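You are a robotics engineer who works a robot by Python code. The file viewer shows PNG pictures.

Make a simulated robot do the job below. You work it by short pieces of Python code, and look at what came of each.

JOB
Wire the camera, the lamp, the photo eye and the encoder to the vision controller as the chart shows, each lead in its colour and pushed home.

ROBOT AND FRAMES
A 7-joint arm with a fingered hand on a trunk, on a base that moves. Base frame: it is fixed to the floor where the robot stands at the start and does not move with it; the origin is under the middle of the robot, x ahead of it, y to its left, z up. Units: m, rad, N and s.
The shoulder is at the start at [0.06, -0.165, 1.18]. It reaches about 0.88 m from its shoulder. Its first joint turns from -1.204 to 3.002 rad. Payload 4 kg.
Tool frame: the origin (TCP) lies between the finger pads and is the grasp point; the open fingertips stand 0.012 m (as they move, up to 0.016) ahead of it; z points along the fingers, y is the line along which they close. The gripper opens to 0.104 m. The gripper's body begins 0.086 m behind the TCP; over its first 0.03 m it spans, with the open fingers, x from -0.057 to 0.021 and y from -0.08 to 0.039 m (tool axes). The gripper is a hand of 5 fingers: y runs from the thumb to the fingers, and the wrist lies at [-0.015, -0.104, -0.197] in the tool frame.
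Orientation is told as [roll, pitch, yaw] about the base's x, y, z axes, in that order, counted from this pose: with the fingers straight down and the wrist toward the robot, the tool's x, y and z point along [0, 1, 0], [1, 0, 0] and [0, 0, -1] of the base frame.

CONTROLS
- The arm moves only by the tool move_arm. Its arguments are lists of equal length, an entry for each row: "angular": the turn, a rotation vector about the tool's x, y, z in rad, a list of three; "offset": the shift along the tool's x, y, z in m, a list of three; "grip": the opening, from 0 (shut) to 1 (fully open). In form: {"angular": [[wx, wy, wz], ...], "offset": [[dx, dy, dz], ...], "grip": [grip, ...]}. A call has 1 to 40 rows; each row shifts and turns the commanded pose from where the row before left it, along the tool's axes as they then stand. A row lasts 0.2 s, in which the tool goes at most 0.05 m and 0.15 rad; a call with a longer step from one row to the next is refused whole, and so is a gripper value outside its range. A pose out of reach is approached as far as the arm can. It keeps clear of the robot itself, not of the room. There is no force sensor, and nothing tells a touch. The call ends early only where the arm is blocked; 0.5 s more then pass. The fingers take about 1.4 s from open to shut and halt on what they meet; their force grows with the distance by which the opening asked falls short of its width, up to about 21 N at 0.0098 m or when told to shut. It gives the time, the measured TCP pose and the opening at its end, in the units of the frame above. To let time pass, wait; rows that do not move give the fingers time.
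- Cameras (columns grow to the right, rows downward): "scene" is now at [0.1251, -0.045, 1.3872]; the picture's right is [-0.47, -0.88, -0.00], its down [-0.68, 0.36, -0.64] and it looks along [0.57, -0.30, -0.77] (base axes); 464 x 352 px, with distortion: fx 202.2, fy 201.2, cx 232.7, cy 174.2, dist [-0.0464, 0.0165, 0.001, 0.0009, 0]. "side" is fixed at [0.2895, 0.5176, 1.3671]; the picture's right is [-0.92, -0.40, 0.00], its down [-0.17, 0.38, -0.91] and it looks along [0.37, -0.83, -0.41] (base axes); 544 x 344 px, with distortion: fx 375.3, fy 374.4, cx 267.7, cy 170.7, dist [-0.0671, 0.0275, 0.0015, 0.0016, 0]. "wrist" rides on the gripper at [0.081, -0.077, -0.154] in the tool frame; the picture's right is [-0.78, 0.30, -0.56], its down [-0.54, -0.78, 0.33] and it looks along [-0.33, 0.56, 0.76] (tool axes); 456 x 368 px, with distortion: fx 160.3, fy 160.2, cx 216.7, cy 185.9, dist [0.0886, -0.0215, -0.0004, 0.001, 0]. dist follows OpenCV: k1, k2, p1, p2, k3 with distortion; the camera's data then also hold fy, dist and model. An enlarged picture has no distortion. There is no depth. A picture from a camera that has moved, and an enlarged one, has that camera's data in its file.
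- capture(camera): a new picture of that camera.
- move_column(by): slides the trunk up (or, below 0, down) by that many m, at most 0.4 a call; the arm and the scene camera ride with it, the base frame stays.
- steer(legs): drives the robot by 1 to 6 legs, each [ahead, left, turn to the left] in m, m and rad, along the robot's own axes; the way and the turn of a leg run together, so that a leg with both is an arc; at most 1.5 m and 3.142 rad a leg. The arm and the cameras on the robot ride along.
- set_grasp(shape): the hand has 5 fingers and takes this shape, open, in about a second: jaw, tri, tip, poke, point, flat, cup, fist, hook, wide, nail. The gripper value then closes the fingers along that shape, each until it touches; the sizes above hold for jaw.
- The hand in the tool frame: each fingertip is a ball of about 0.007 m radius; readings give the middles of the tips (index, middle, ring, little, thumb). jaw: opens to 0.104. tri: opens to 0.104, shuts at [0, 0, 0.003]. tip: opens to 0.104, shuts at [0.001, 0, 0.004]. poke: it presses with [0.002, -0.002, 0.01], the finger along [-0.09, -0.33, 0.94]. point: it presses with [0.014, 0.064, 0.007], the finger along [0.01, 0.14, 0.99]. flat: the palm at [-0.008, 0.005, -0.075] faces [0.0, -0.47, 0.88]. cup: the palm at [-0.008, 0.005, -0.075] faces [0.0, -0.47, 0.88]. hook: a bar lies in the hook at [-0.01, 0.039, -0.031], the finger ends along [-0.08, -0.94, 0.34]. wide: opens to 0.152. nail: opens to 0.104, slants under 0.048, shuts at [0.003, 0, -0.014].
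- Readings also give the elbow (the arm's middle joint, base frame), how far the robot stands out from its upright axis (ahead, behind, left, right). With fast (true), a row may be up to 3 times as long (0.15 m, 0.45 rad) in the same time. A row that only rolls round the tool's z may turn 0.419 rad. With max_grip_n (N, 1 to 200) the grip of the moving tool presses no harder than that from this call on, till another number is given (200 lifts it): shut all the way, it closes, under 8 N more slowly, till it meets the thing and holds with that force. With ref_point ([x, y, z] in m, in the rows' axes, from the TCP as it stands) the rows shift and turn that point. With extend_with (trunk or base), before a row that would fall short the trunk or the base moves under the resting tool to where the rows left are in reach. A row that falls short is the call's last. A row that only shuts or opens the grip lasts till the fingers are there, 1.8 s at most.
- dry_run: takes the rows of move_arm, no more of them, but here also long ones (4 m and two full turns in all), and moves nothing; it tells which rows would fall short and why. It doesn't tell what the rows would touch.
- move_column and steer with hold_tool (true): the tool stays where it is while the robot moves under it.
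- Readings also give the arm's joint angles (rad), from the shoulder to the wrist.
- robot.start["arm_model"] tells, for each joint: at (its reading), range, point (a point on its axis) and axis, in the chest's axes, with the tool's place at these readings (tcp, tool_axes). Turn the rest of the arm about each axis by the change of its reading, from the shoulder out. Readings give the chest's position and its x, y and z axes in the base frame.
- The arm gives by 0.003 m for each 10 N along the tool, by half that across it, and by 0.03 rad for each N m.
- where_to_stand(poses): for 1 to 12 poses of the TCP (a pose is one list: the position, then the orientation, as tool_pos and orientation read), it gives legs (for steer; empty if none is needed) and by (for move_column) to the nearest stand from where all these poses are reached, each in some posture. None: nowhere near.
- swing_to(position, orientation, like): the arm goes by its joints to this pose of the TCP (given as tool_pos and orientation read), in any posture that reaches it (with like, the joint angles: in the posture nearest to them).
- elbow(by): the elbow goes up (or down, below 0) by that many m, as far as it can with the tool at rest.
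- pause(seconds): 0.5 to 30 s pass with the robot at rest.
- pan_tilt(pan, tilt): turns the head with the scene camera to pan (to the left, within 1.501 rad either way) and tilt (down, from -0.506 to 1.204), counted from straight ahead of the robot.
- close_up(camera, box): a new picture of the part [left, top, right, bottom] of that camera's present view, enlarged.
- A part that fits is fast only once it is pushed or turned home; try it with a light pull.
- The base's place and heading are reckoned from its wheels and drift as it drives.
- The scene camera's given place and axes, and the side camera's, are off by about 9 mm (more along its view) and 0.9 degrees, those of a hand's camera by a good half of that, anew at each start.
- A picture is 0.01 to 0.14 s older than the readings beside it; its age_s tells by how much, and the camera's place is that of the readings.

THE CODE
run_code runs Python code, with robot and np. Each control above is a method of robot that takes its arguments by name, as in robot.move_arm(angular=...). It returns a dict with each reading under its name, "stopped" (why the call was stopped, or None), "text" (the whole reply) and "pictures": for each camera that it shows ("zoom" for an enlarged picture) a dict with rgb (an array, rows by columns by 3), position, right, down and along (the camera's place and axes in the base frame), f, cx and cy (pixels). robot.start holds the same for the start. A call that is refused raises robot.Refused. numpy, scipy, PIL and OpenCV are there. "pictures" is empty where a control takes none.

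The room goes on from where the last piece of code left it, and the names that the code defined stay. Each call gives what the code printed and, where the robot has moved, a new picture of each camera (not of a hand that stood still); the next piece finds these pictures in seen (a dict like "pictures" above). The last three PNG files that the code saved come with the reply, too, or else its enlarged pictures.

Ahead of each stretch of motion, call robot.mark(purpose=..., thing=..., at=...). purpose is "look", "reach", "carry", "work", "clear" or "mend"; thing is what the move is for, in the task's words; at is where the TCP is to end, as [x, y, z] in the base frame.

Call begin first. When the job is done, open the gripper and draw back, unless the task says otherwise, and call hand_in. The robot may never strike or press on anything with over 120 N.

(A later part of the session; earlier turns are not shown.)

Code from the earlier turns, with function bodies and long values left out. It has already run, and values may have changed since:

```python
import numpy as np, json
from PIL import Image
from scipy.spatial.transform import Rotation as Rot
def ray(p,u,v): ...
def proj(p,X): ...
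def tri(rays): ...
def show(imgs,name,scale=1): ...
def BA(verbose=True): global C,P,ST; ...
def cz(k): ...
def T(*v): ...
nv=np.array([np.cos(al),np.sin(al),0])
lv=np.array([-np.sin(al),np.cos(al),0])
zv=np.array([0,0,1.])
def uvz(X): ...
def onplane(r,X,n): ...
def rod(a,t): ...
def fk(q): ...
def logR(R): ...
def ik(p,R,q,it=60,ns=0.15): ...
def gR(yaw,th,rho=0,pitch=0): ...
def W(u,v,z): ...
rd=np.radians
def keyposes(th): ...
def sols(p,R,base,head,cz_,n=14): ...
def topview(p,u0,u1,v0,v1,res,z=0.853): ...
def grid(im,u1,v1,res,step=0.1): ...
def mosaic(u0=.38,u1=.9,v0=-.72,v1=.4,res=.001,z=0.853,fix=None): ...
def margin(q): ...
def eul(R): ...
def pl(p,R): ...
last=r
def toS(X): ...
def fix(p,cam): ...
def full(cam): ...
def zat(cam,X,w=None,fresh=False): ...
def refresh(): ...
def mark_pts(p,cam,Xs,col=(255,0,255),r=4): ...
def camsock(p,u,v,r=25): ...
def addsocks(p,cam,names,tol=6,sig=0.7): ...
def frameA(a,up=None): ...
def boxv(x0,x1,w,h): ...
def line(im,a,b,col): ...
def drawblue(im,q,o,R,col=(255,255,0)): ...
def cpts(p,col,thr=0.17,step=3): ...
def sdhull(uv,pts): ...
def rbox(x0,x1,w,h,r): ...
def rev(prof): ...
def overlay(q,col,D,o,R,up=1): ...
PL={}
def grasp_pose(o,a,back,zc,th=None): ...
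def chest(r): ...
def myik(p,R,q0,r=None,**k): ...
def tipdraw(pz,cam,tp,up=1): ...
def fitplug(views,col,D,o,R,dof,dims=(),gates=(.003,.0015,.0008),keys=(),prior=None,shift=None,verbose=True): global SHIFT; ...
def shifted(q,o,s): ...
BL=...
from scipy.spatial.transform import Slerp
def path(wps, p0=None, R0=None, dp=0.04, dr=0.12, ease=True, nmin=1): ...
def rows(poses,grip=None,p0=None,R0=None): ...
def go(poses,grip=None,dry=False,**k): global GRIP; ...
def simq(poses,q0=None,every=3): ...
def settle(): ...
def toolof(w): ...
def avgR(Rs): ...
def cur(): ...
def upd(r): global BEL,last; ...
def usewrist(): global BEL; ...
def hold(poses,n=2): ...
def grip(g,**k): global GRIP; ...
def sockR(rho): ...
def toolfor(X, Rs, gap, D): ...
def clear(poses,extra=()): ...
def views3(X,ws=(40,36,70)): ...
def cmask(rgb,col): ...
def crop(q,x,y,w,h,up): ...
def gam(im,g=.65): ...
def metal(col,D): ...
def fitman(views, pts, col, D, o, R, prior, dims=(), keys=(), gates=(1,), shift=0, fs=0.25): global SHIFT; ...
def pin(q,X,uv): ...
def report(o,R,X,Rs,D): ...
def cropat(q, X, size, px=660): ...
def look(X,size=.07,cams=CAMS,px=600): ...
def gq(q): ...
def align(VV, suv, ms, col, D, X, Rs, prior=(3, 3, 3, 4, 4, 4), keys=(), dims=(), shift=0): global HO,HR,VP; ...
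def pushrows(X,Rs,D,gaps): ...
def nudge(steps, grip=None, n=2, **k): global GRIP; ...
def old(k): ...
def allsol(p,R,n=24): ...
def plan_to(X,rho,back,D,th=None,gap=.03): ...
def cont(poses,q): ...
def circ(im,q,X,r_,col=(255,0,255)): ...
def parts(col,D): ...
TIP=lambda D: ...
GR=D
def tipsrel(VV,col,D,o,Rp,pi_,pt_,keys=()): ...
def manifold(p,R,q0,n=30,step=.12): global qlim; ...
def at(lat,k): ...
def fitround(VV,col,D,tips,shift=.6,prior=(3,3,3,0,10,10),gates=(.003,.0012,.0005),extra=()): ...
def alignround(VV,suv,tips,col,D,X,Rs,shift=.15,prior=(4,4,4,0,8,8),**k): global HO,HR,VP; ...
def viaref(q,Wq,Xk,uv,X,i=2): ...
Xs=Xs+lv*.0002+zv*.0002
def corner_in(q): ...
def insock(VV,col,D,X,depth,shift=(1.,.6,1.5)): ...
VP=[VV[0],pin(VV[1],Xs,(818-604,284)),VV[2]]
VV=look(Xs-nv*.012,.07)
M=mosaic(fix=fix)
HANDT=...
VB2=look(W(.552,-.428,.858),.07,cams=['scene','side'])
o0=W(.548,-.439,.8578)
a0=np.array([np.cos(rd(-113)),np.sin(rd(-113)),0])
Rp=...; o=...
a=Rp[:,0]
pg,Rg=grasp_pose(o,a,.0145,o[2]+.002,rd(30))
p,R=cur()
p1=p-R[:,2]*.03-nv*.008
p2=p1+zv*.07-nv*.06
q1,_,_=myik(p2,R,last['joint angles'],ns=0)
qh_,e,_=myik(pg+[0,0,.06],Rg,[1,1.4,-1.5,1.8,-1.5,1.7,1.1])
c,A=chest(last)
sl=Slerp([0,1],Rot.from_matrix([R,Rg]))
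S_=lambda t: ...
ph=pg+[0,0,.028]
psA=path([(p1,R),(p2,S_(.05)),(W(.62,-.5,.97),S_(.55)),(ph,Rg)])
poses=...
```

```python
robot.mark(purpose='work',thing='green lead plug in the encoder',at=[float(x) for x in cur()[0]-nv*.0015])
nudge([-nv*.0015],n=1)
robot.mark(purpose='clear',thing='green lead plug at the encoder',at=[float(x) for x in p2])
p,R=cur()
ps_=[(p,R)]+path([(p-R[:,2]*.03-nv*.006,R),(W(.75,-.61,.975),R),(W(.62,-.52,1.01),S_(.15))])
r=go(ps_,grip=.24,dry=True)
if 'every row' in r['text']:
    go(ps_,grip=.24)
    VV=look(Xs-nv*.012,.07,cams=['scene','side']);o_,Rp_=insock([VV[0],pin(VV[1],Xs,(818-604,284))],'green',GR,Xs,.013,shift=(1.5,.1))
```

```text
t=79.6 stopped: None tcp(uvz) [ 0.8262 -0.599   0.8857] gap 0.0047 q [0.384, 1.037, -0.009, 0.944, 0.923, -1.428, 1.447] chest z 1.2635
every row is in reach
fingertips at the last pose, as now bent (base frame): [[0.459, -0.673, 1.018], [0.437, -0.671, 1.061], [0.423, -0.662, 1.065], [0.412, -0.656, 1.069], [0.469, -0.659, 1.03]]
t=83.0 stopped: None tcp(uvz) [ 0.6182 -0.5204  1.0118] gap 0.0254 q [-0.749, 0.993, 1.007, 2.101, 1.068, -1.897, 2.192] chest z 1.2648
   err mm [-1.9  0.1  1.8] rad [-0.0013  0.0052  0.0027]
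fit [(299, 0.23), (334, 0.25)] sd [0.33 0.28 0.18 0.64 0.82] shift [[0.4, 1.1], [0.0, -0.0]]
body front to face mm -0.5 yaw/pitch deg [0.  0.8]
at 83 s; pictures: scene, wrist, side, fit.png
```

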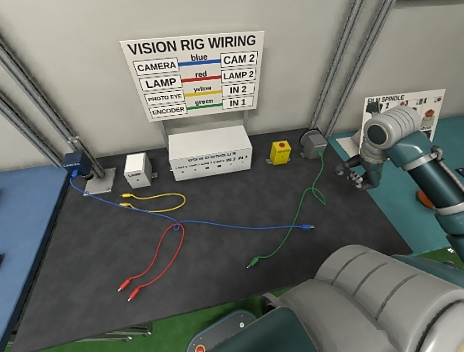

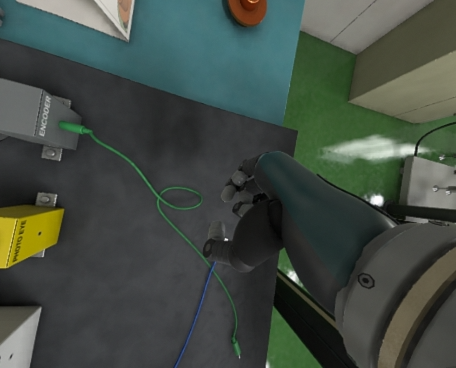

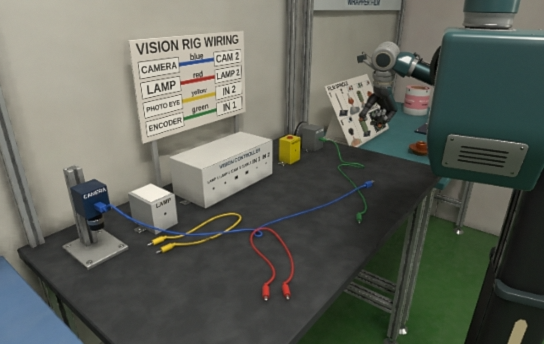

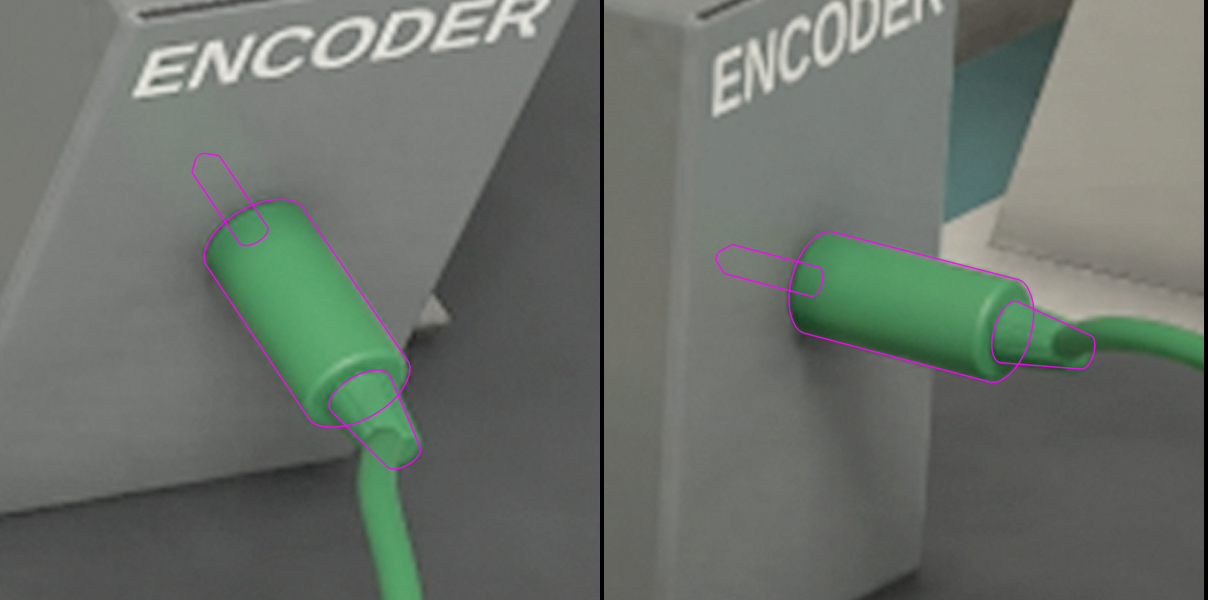

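```python
ph=pg+[0,0,.09]
qh_,e,_=myik(ph,Rg,[1.2,1.35,-1.68,1.9,-1.4,1.86,1.29]);print(qh_,e,last['elbow'])
robot.mark(purpose='reach',thing='second blue lead plug',at=[float(x) for x in pg])
try:
    upd(robot.swing_to(position=[float(x) for x in ph],orientation=eul(Rg),like=[float(x) for x in qh_]))
    upd(robot.set_grasp(shape='tip'));GRIP=1.0
    go(hold(path([(pg+[0,0,.024],Rg)],nmin=6),2),grip=.22);print(last['fingertips'])
    VV=look(pg+zv*.008,.08);show([overlay(gq(q),'blue',BL,o,Rp) for q in VV],'a.png')
except robot.Refused as e: print('refused',e)
```

```text
[ 1.2962  1.3676 -1.7258  1.9206 -1.3736  1.8969  1.2981] 1.1102230246251565e-16 [0.1261, -0.621, 1.1329]
t=91.6 stopped: None tcp(uvz) [ 0.5527 -0.4203  0.9536] gap 0.0254 q [1.162, 1.37, -1.574, 1.937, -1.391, 1.922, 1.321] chest z 1.2664
t=92.5 stopped: None tcp(uvz) [ 0.5533 -0.4217  0.9537] gap 0.0988 q [1.162, 1.37, -1.574, 1.934, -1.391, 1.92, 1.318] chest z 1.2664
t=94.4 stopped: None tcp(uvz) [ 0.5534 -0.4221  0.8874] gap 0.0224 q [1.14, 1.285, -1.723, 1.82, -1.452, 1.768, 1.265] chest z 1.2639
   err mm [-0.3 -1.2  0.5] rad [-0.0005  0.0036 -0.    ]
[[0.001, 0.0186, 0.0037], [-0.0088, -0.0043, -0.0482], [-0.0246, -0.0072, -0.0541], [-0.0354, -0.0083, -0.062], [-0.0003, -0.0201, 0.0032]]
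at 94 s; pictures: scene, wrist, side, a.png
```

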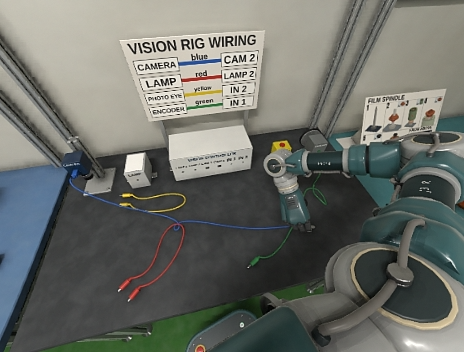

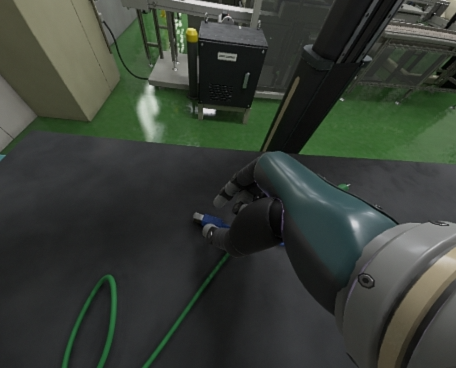

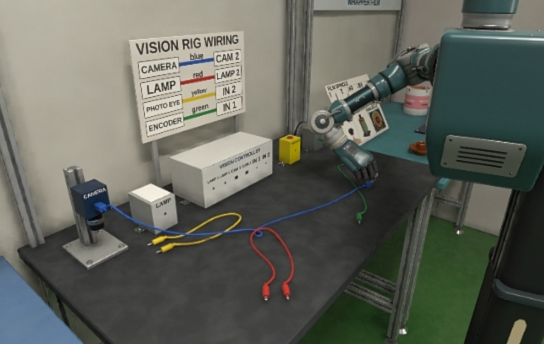

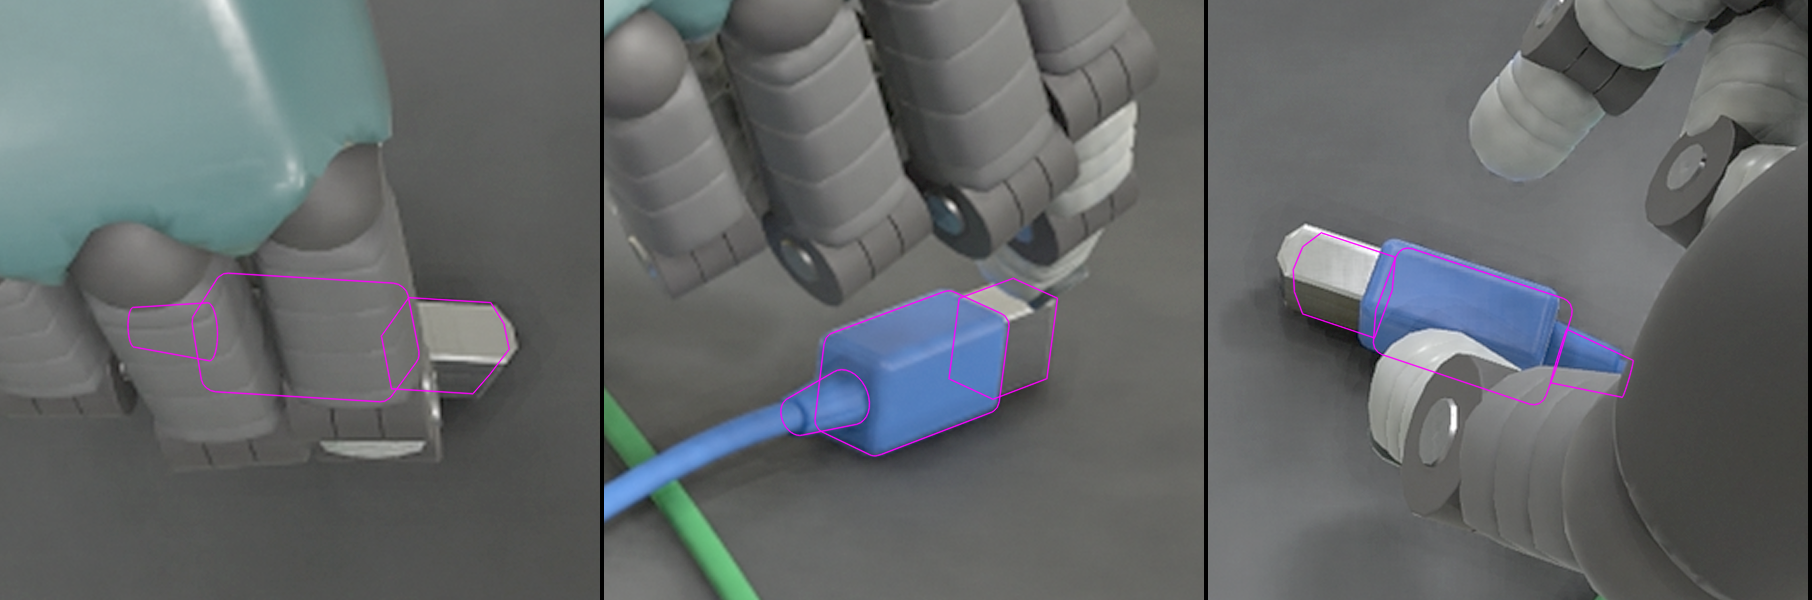

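```python
p,R=usewrist()
o,Rp,_=fitman([VV[2]],[cpts(VV[2],'blue')],'blue',BL,o+a*.002,Rp,[4,4,0,0,0,3],gates=(.003,.0015,.0006));print(uvz(o),np.degrees(np.arctan2(Rp[1,0],Rp[0,0])))
a=Rp[:,0];pg,Rg=grasp_pose(o,a,.0145,o[2]+.002,rd(30));print(uvz(pg-p))
go(hold(path([(pg+[0,0,.012],Rg),(pg,Rg)],dp=.009),1),grip=.22)
grip(0.0)
HO,HR=Rg.T@(o-pg),Rg.T@Rp
robot.mark(purpose='carry',thing='second blue lead plug to CAM 2',at=[float(x) for x in toS(P['C2'])-nv*.013])
p,R=cur();go(hold(path([(p+[0,0,.012],R),(p+[0,0,.032]+nv*.008+lv*.008,R)],dp=.012),1));print(last['fingertips'][0],last['fingertips'][4])
p,R=usewrist();VV=look(p+R@HO-a*.008,.07,cams=['wrist']);q=VV[0]
o_,R_,_=fitman(VV,[cpts(q,'blue')],'blue',BL,p+R@HO,R@HR,[2,2,1,2,2,10],gates=(.003,.0015,.0006))
print(R.T@(o_-p),HO,np.degrees(logR(HR.T@R.T@R_)));HO,HR=R.T@(o_-p),R.T@R_
show([overlay(gq(q),'blue',BL,o_,R_)],'a.png')
```

```text
fit [(191, 0.24)] sd [0.13 0.12 0.37] shift 
[ 0.5483 -0.4395  0.8587] -119.46778175025153
[-0.0013 -0.0002 -0.0252]
t=95.8 stopped: None tcp(uvz) [ 0.5513 -0.4196  0.8627] gap 0.0223 q [1.096, 1.248, -1.738, 1.782, -1.484, 1.719, 1.244] chest z 1.2649
   err mm [ 0.2  3.5 -0.2] rad [-0.0004  0.0017 -0.0018]
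t=96.5 stopped: None tcp(uvz) [ 0.5525 -0.4196  0.863 ] gap 0.0054 q [1.098, 1.248, -1.738, 1.782, -1.485, 1.721, 1.246] chest z 1.2648
   tips [0.0009, 0.0112, 0.0047] [0.0024, -0.015, 0.0034]
t=97.9 stopped: None tcp(uvz) [ 0.5588 -0.4132  0.895 ] gap 0.0067 q [1.143, 1.269, -1.7, 1.829, -1.445, 1.796, 1.278] chest z 1.2627
   err mm [-2.  -1.1 -0. ] rad [0.0017 0.0034 0.0007]
[0.0011, 0.0088, 0.0039] [0.0007, -0.0123, 0.0024]
fit [(280, 0.26)] sd [0.12 0.35 0.74 1.3  1.23 0.7 ] shift 
[ 0.0132 -0.0016  0.012 ] [ 0.0126 -0.0005  0.012 ] [ 0.9495 -3.6906  4.913 ]
at 98 s; pictures: scene, wrist, side, a.png
```

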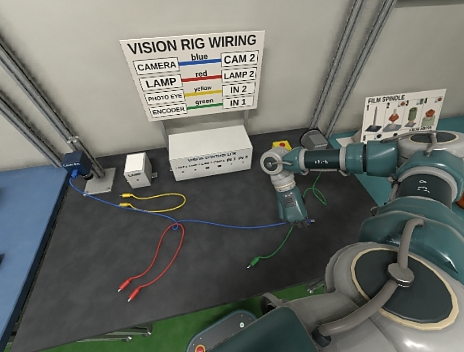

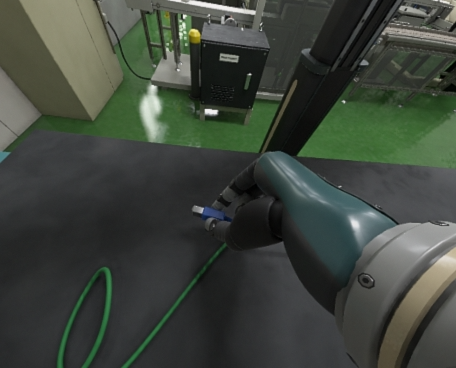

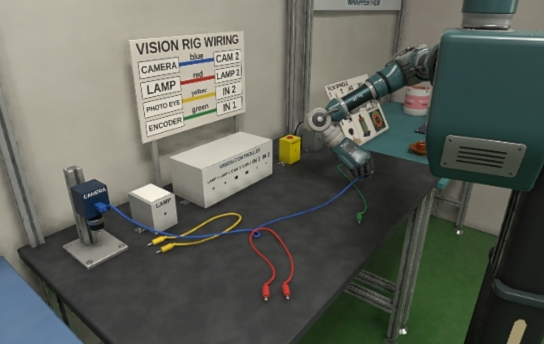

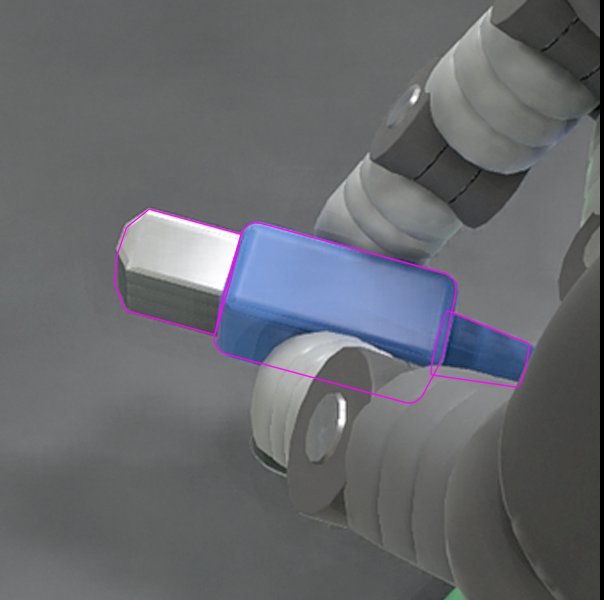

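```python
HAND=HANDT
Xc=toS(P['C2']);RS=sockR(rd(90));pe_,Re_=toolfor(Xc+zv*.008,RS,.03,BL)
sl=Slerp([0,1],Rot.from_matrix([R,Re_]));S_=lambda t:sl(t).as_matrix()
ps_=hold(path([(W(.61,-.35,.93),S_(.3)),(W(.70,-.24,.935),S_(.8)),(pe_,Re_)],dp=.035,dr=.12))
ex=[toolfor(Xc,RS,g,BL) for g in(.005,-.013)]
simq(ps_+ex,every=5);clear(ps_);clear(ex);r=go(ps_+ex,dry=True)
if 'every row' in r['text']:
    go(ps_);p,R=cur()
    VV=look(Xc-nv*.03+zv*.004,.095);show([gam(q['rgb']) for q in VV],'a.png');print([proj(q,Xc)[0]+[604*i,0] for i,q in enumerate(VV)])
    show([gam(q['rgb']) for q in look(p+R@np.array([-.01,.02,-.04]),.16,cams=['side','scene'])],'b.png')
```

```text
0 0.000 m0.23 [ 1.17  1.29 -1.7   1.87 -1.47  1.78  1.25] el [ 0.49 -0.54  1.22] wr [ 0.68 -0.33  1.07]
5 0.000 m0.36 [ 1.2   1.41 -1.57  2.16 -1.66  1.58  1.  ] el [ 0.46 -0.56  1.24] wr [ 0.64 -0.3   1.15]
10 0.000 m0.24 [ 1.04  1.52 -1.44  2.28 -1.86  1.15  0.65] el [ 0.43 -0.57  1.25] wr [ 0.6  -0.32  1.15]
15 0.000 m0.37 [ 0.84  1.52 -1.38  2.14 -1.82  0.58  0.1 ] el [ 0.43 -0.57  1.24] wr [ 0.61 -0.35  1.1 ]
20 0.000 m0.78 [ 0.67  1.27 -1.22  1.74 -1.07  0.41 -1.  ] el [ 0.47 -0.54  1.17] wr [ 0.69 -0.36  1.02]
23 0.000 m0.95 [ 0.69  1.16 -1.16  1.56 -1.05  0.52 -1.05] el [ 0.49 -0.52  1.15] wr [ 0.73 -0.36  1.02]
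{'table': (0.017, 21, 7)}
{'table': (0.009, 1, 7), 'ctl': (0.006, 1, 11), 'pe': (0.039, 1, 2)}
every row is in reach
fingertips at the last pose, as now bent (base frame): [[0.749, -0.394, 0.889], [0.703, -0.434, 0.905], [0.686, -0.428, 0.909], [0.674, -0.425, 0.911], [0.75, -0.395, 0.91]]
t=102.5 stopped: None tcp(uvz) [ 0.7787 -0.1941  0.9054] gap 0.0064 q [0.915, 1.274, -1.527, 1.733, -0.908, 0.339, -1.11] chest z 1.263
   err mm [-0.4  0.3 -2.7] rad [ 0.0015 -0.0025  0.0032]
[array([268.2345, 177.6024]), array([762.7386, 273.5096]), array([1333.8135,  228.1024])]
at 103 s; pictures: scene, wrist, side, a.png, b.png
```

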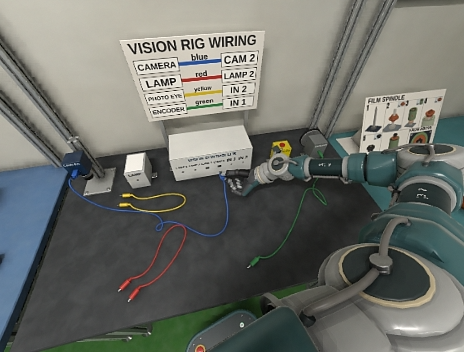

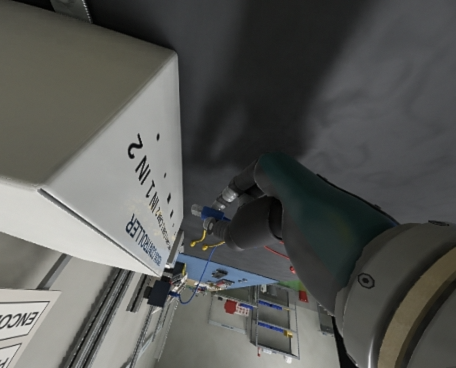

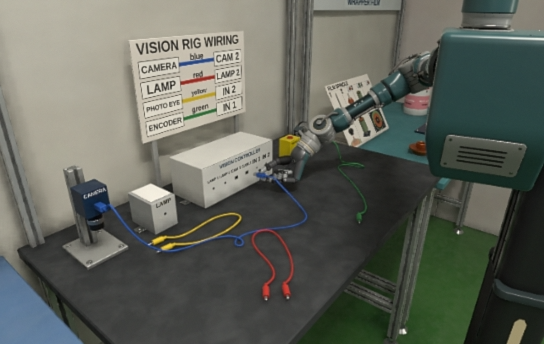

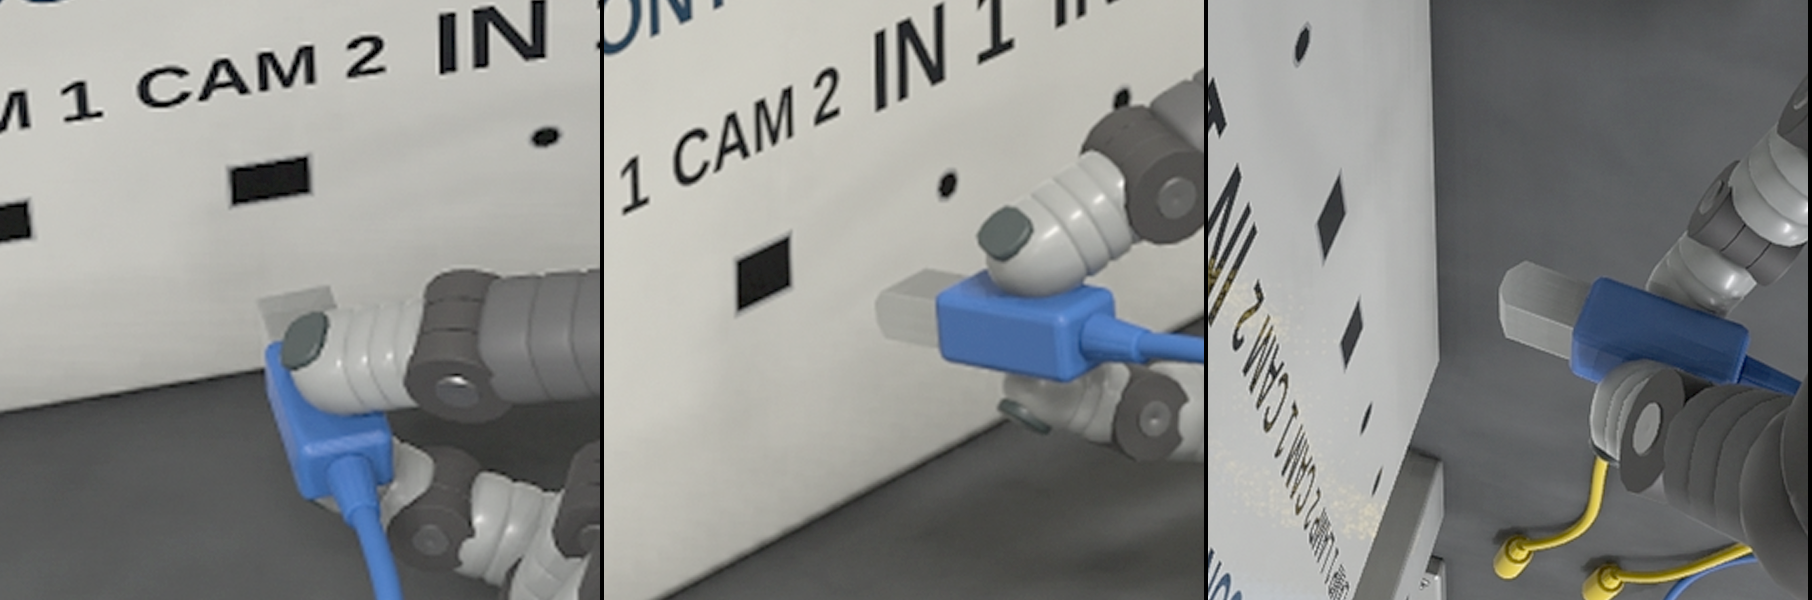

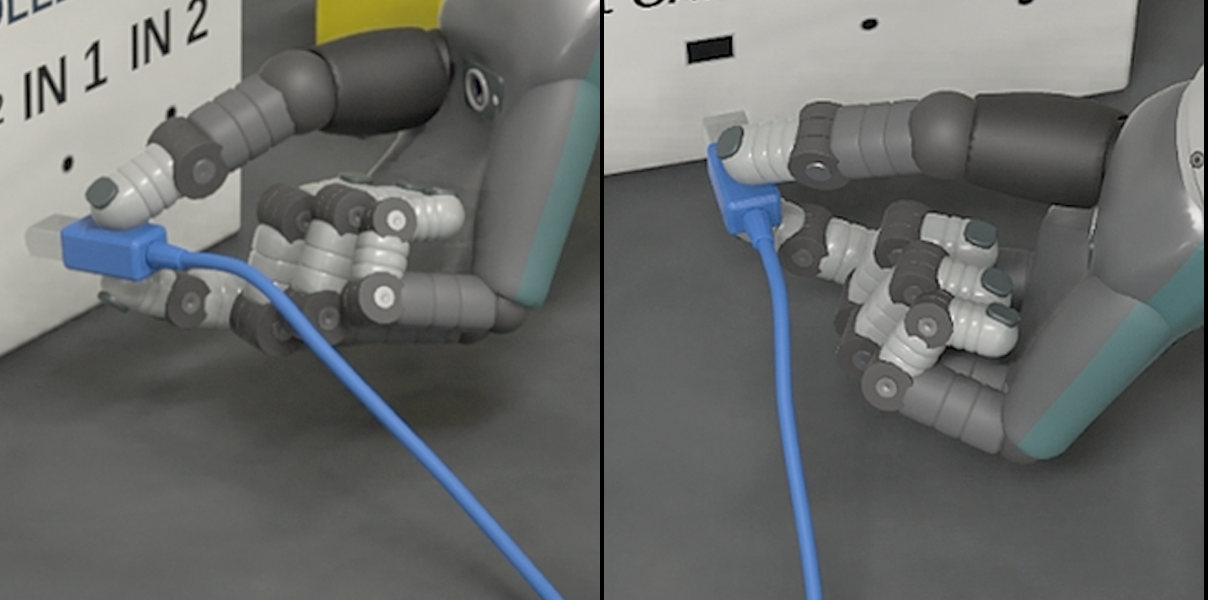

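```python
def alignblue(VV,suv,man,X,Rs,prior=(4,4,4,8,8,8),gates=(.004,.002,.001,.0006),shift=.15):
    global HO,HR,VP
    VP=[pin(q,X,np.array(uv)-[604*i,0]) for i,(q,uv) in enumerate(zip(VV,suv))]
    pts=[np.vstack([cpts(q,'blue')[::2],np.repeat(np.array(m,float).reshape(-1,2)-[604*i,0],6,0)]) for i,(q,m) in enumerate(zip(VP,man))]
    p,R=cur();o_,R_,_=fitman(VP,pts,'blue',BL,p+R@HO,R@HR,prior,gates=gates,shift=shift)
    report(o_,R_,X,Rs,BL);print('in hand',R.T@(o_-p),'was',HO,'turned',np.degrees(logR(HR.T@R.T@R_)).round(1));HO,HR=R.T@(o_-p),R.T@R_
    show([overlay(gq(shifted(q,o_,s)),'blue',BL,o_,R_) for q,s in zip(VP,SHIFT)],'fit.png');return o_,R_
suv=[(270.3,181.3),(763.5,272),(1331.5,216.5)]
Xs,e=tri([ray(q,uv[0]-604*i,uv[1]) for i,(q,uv) in enumerate(zip(VV,suv))]);print(uvz(Xs),e)
man=[[(258,299),(331,286),(295,292),(262,325)],[(876,300),(882,335),(910,342),(925,270),(900,281),(955,275)],[(1527,262),(1560,273),(1507,270),(1499,295),(1506,335),(1540,347)]]
alignblue(VV,suv,man,Xs,RS);
```

```text
[ 0.8399 -0.1901  0.8992] [0.0006684234729904143, 0.0007411487705687719, 0.00042802045646430465]
fit [(109, 0.19), (116, 0.23), (119, 0.23)] sd [0.14 0.13 0.15 0.72 0.26 0.19] shift [[0.0, -0.1], [-0.0, 0.1], [0.1, 0.0]]
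tip rel. socket (along,left,up) mm [-29.81   1.46   4.4 ] axis yaw/pitch deg [ 2.8 -6. ] rot err [1.5 6.1 2.7]
in hand [ 0.0146 -0.0011  0.0125] was [ 0.0132 -0.0016  0.012 ] turned [ 1.4  2.5 -6.2]
at 103 s; pictures: fit.png
```

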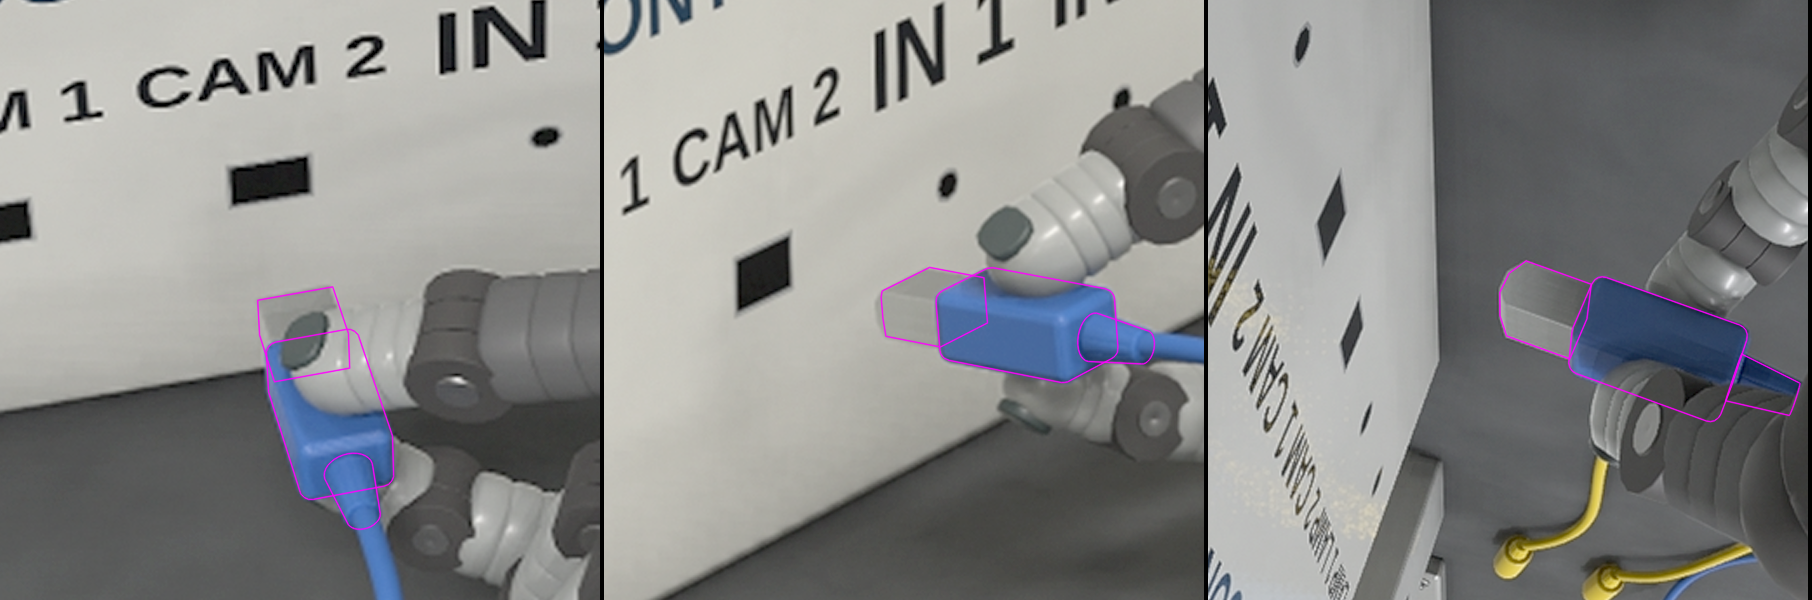

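```python
RS=sockR(rd(89))
ps_=hold(path([toolfor(Xs+zv*.001,RS,.016,BL),toolfor(Xs,RS,.004,BL)],dp=.012,dr=.06));clear(ps_+[toolfor(Xs,RS,-.013,BL)])
go(ps_)
VV=look(Xs-nv*.016,.075);show([gam(q['rgb']) for q in VV],'a.png');print([proj(q,Xs)[0]+[604*i,0] for i,q in enumerate(VV)])
p,R=cur();show([gam(q['rgb']) for q in look(p+R@np.array([-.01,.03,-.04]),.14,cams=['side'])],'b.png')
```

```text
{'table': (0.005, 7, 7), 'ctl': (0.008, 7, 11)}
t=104.0 stopped: None tcp(uvz) [ 0.8041 -0.1932  0.8995] gap 0.0063 q [0.955, 1.23, -1.587, 1.696, -1.031, 0.22, -1.038] chest z 1.263
   err mm [0.1 1.  1.6] rad [ 0.0016  0.0058 -0.0015]
[array([277.6818, 205.8266]), array([808.3489, 266.5453]), array([1388.8367,  258.0751])]
at 104 s; pictures: scene, wrist, side, a.png, b.png
```

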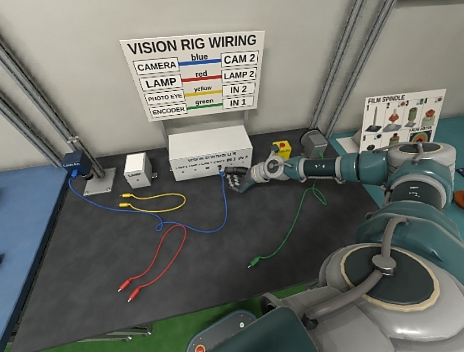

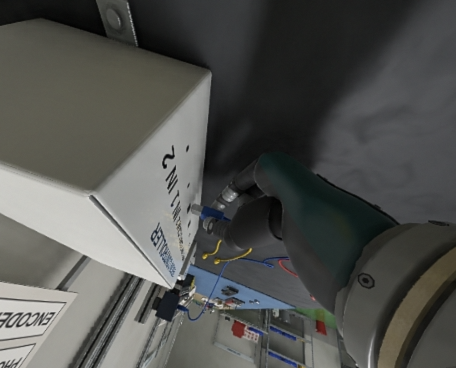

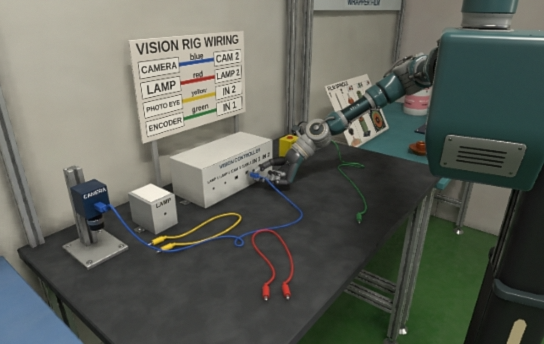

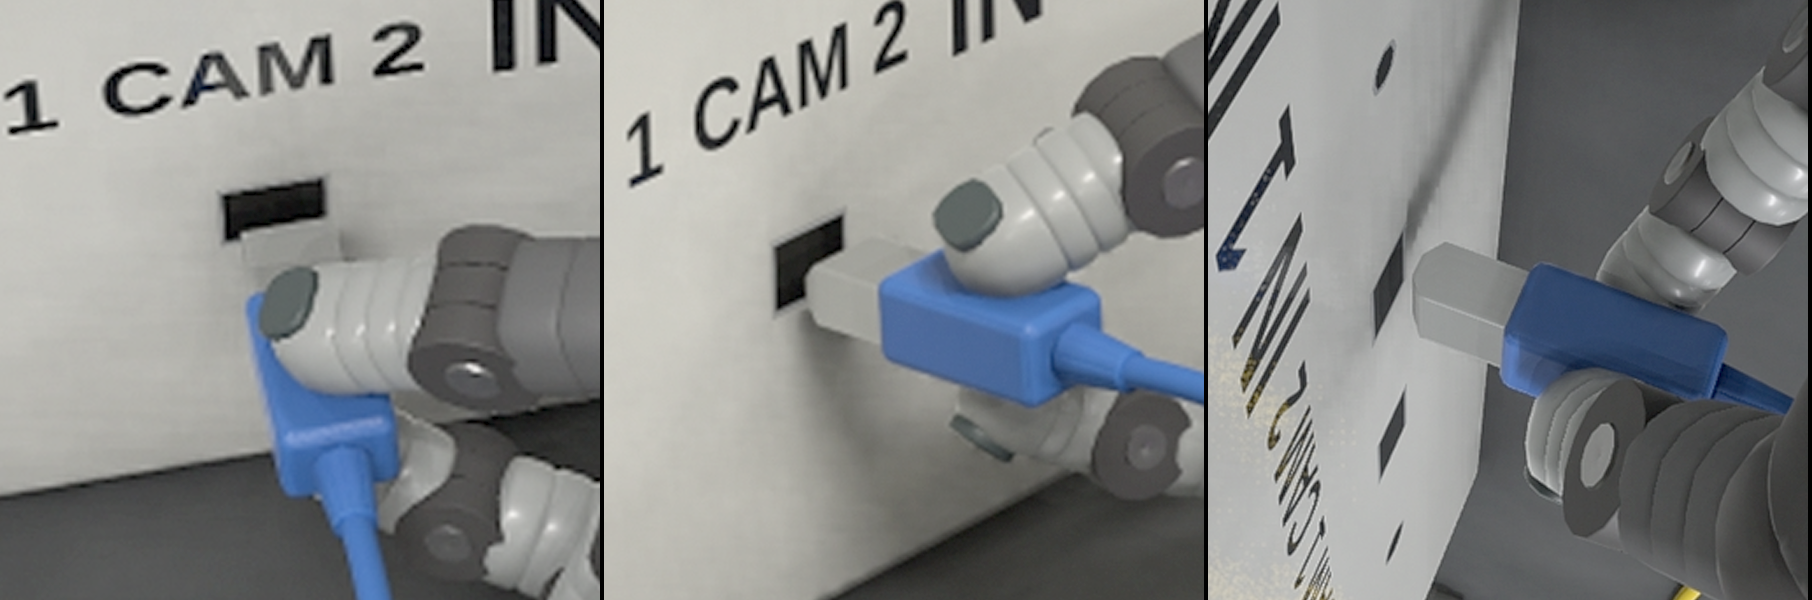

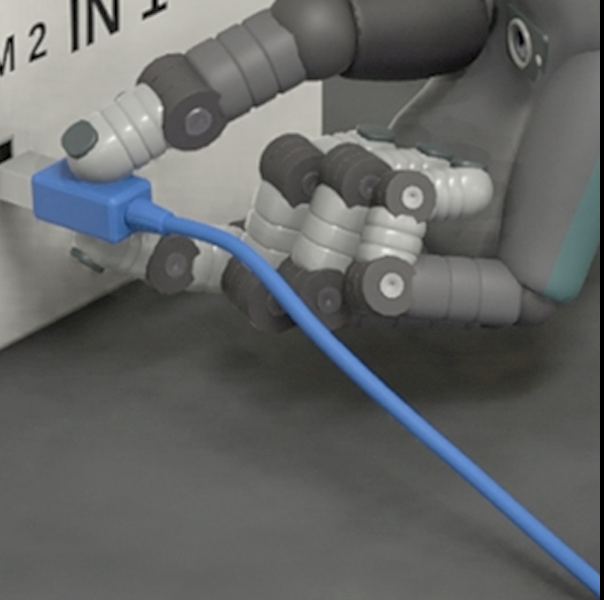

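```python
man=[[(240,233),(290,226),(335,222),(244,260),(341,250)],[(806,285),(813,322),(845,334),(872,236),(840,250),(905,247)],[(1446,242),(1490,256),(1422,256),(1414,290),(1421,334),(1460,350)]]
alignblue(VV,[(274.5,210.3),(810.5,263),(1389,284.5)],man,Xs,RS,prior=(3,3,3,3,3,3));
```

```text
fit [(141, 0.23), (121, 0.19), (143, 0.2)] sd [0.13 0.13 0.14 0.77 0.22 0.21] shift [[-0.0, 0.1], [-0.1, -0.1], [0.0, -0.1]]
tip rel. socket (along,left,up) mm [-3.63 -1.09 -0.74] axis yaw/pitch deg [-0.3 -0.8] rot err [-1.7  0.8 -0.3]
in hand [0.0159 0.0011 0.0112] was [ 0.0146 -0.0011  0.0125] turned [-1.7 -0.2 -0.4]
at 104 s; pictures: fit.png
```

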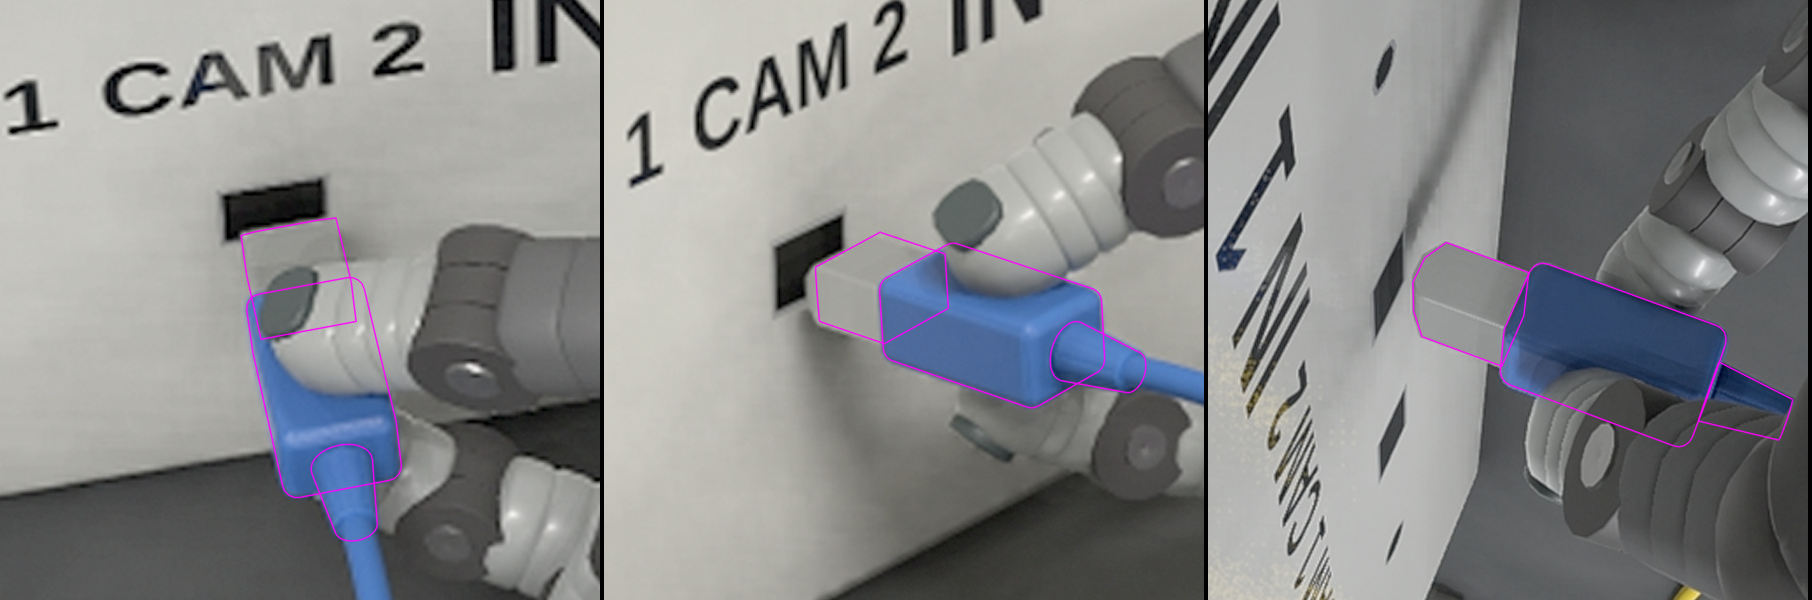

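```python
RS=sockR(rd(89.5))
robot.mark(purpose='work',thing='second blue lead plug into CAM 2',at=[float(x) for x in toolfor(Xs,RS,-.013,BL)[0]])
go(hold(pushrows(Xs,RS,BL,[.0025,.001,-.001,-.004,-.007,-.010])+[toolfor(Xs+zv*dz,RS,g,BL) for g,dz in[(-.013,.0004),(-.016,.0009),(-.0185,.0014),(-.0205,.0018)]]))
VV=look(Xs-nv*.012,.07);show([gam(q['rgb']) for q in VV],'a.png');print(last['fingertips'][0],last['fingertips'][4])
```

```text
t=106.5 stopped: None tcp(uvz) [ 0.8197 -0.193   0.8993] gap 0.005 q [0.834, 1.185, -1.417, 1.604, -0.881, 0.295, -1.227] chest z 1.2635
   err mm [-8.4  1.4 -2.2] rad [-0.0003  0.0006  0.0079]
[0.0007, 0.0096, 0.004] [0.0001, -0.0113, 0.0036]
at 107 s; pictures: scene, wrist, side, a.png
```

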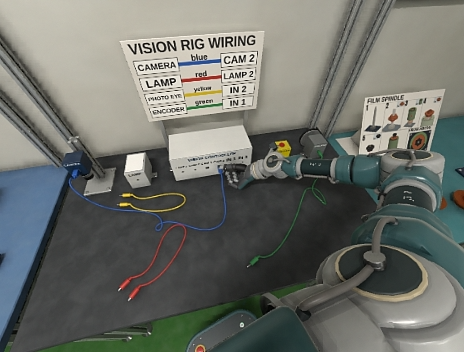

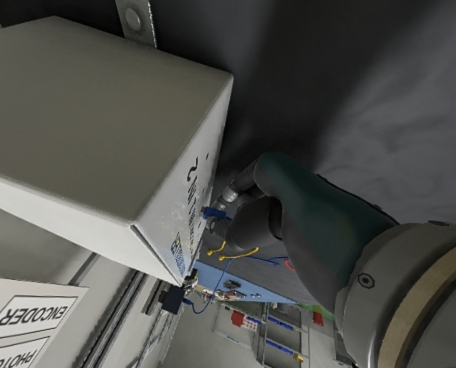

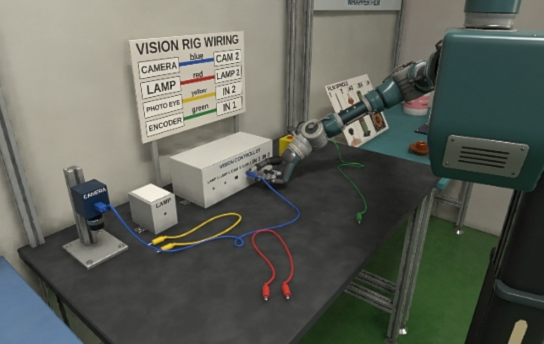

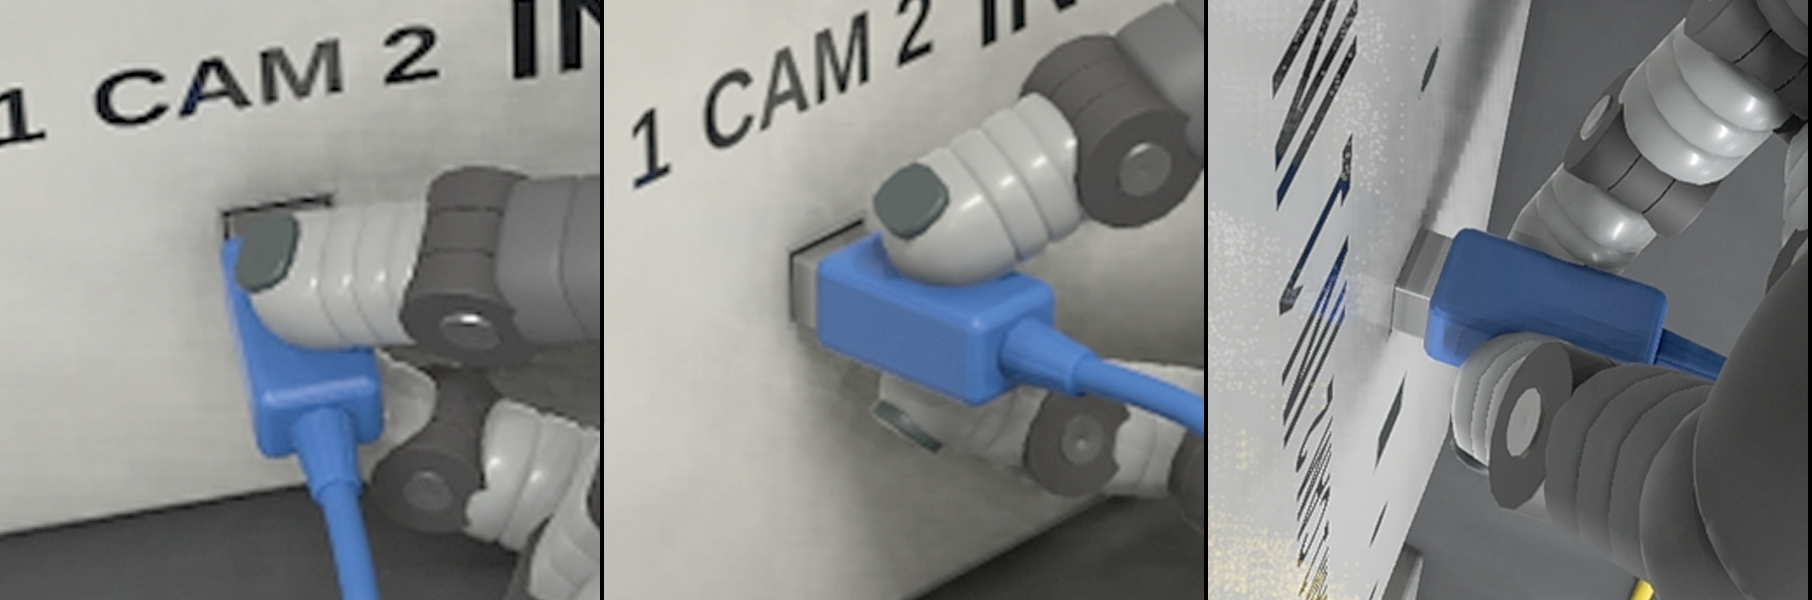

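```python
def insockb(VV,X,depth,shift):
    o,Rp,_=fitman(VV,[cpts(q,'blue') for q in VV],'blue',BL,X+nv*(depth-BL['sl']),sockR(rd(90)),[2,.3,.3,3,5,5],gates=(.004,.002,.0007),shift=shift,fs=.3)
    print('body front to face mm %.1f'%((X-o)@nv*1e3),'yaw/pitch deg',np.degrees([Rp[:,0]@lv,Rp[:,0]@zv]).round(1),'roll',np.degrees(logR(Rp@sockR(rd(90)).T)@nv).round(1))
    show([overlay(gq(shifted(q,o,s)),'blue',BL,o,Rp) for q,s in zip(VV,SHIFT)],'fit.png');return o,Rp
dS=(np.array([810.5,263])-[808.3489,266.5453])*75/70
def sidepin(VV): return [pin(q,Xs,proj(q,Xs)[0]+dS) if q['cam']=='side' else q for q in VV]
insockb(sidepin(VV),Xs,.009,(1.5,.1,1.5));
```

```text
fit [(245, 0.23), (220, 0.2), (213, 0.26)] sd [0.3  0.2  0.25 0.93 0.3  0.28] shift [[-0.2, 0.6], [0.0, 0.0], [-1.3, 1.3]]
body front to face mm 3.9 yaw/pitch deg [-0.7  2.9] roll -2.3
at 107 s; pictures: fit.png
```

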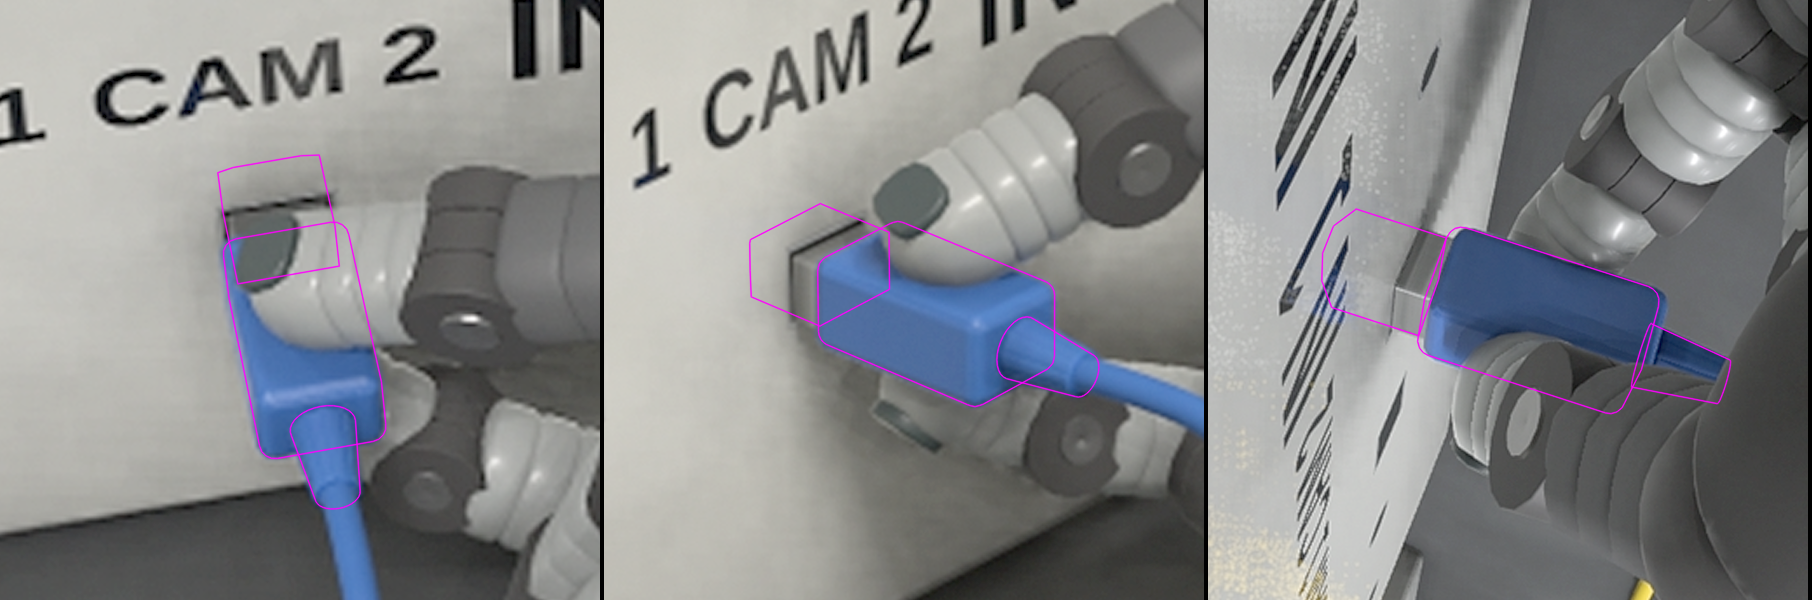

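```python
nudge([zv*.001+nv*.0005,zv*.001+nv*.001,zv*.001+nv*.001],n=3);print(last['fingertips'][0],last['fingertips'][4])
VV=look(Xs-nv*.012,.07);insockb(sidepin(VV),Xs,.012,(1.5,.1,1.5));
```

```text
t=108.0 stopped: None tcp(uvz) [ 0.8246 -0.1931  0.9008] gap 0.0051 q [0.846, 1.183, -1.424, 1.599, -0.888, 0.302, -1.213] chest z 1.2629
[0.001, 0.0104, 0.0052] [0.001, -0.0111, 0.0034]
fit [(238, 0.23), (223, 0.21), (245, 0.29)] sd [0.3  0.19 0.25 0.98 0.3  0.31] shift [[-0.2, 0.6], [0.0, -0.0], [-1.2, 0.8]]
body front to face mm -0.3 yaw/pitch deg [-0.7  0.2] roll -1.4
at 108 s; pictures: scene, wrist, side, fit.png
```

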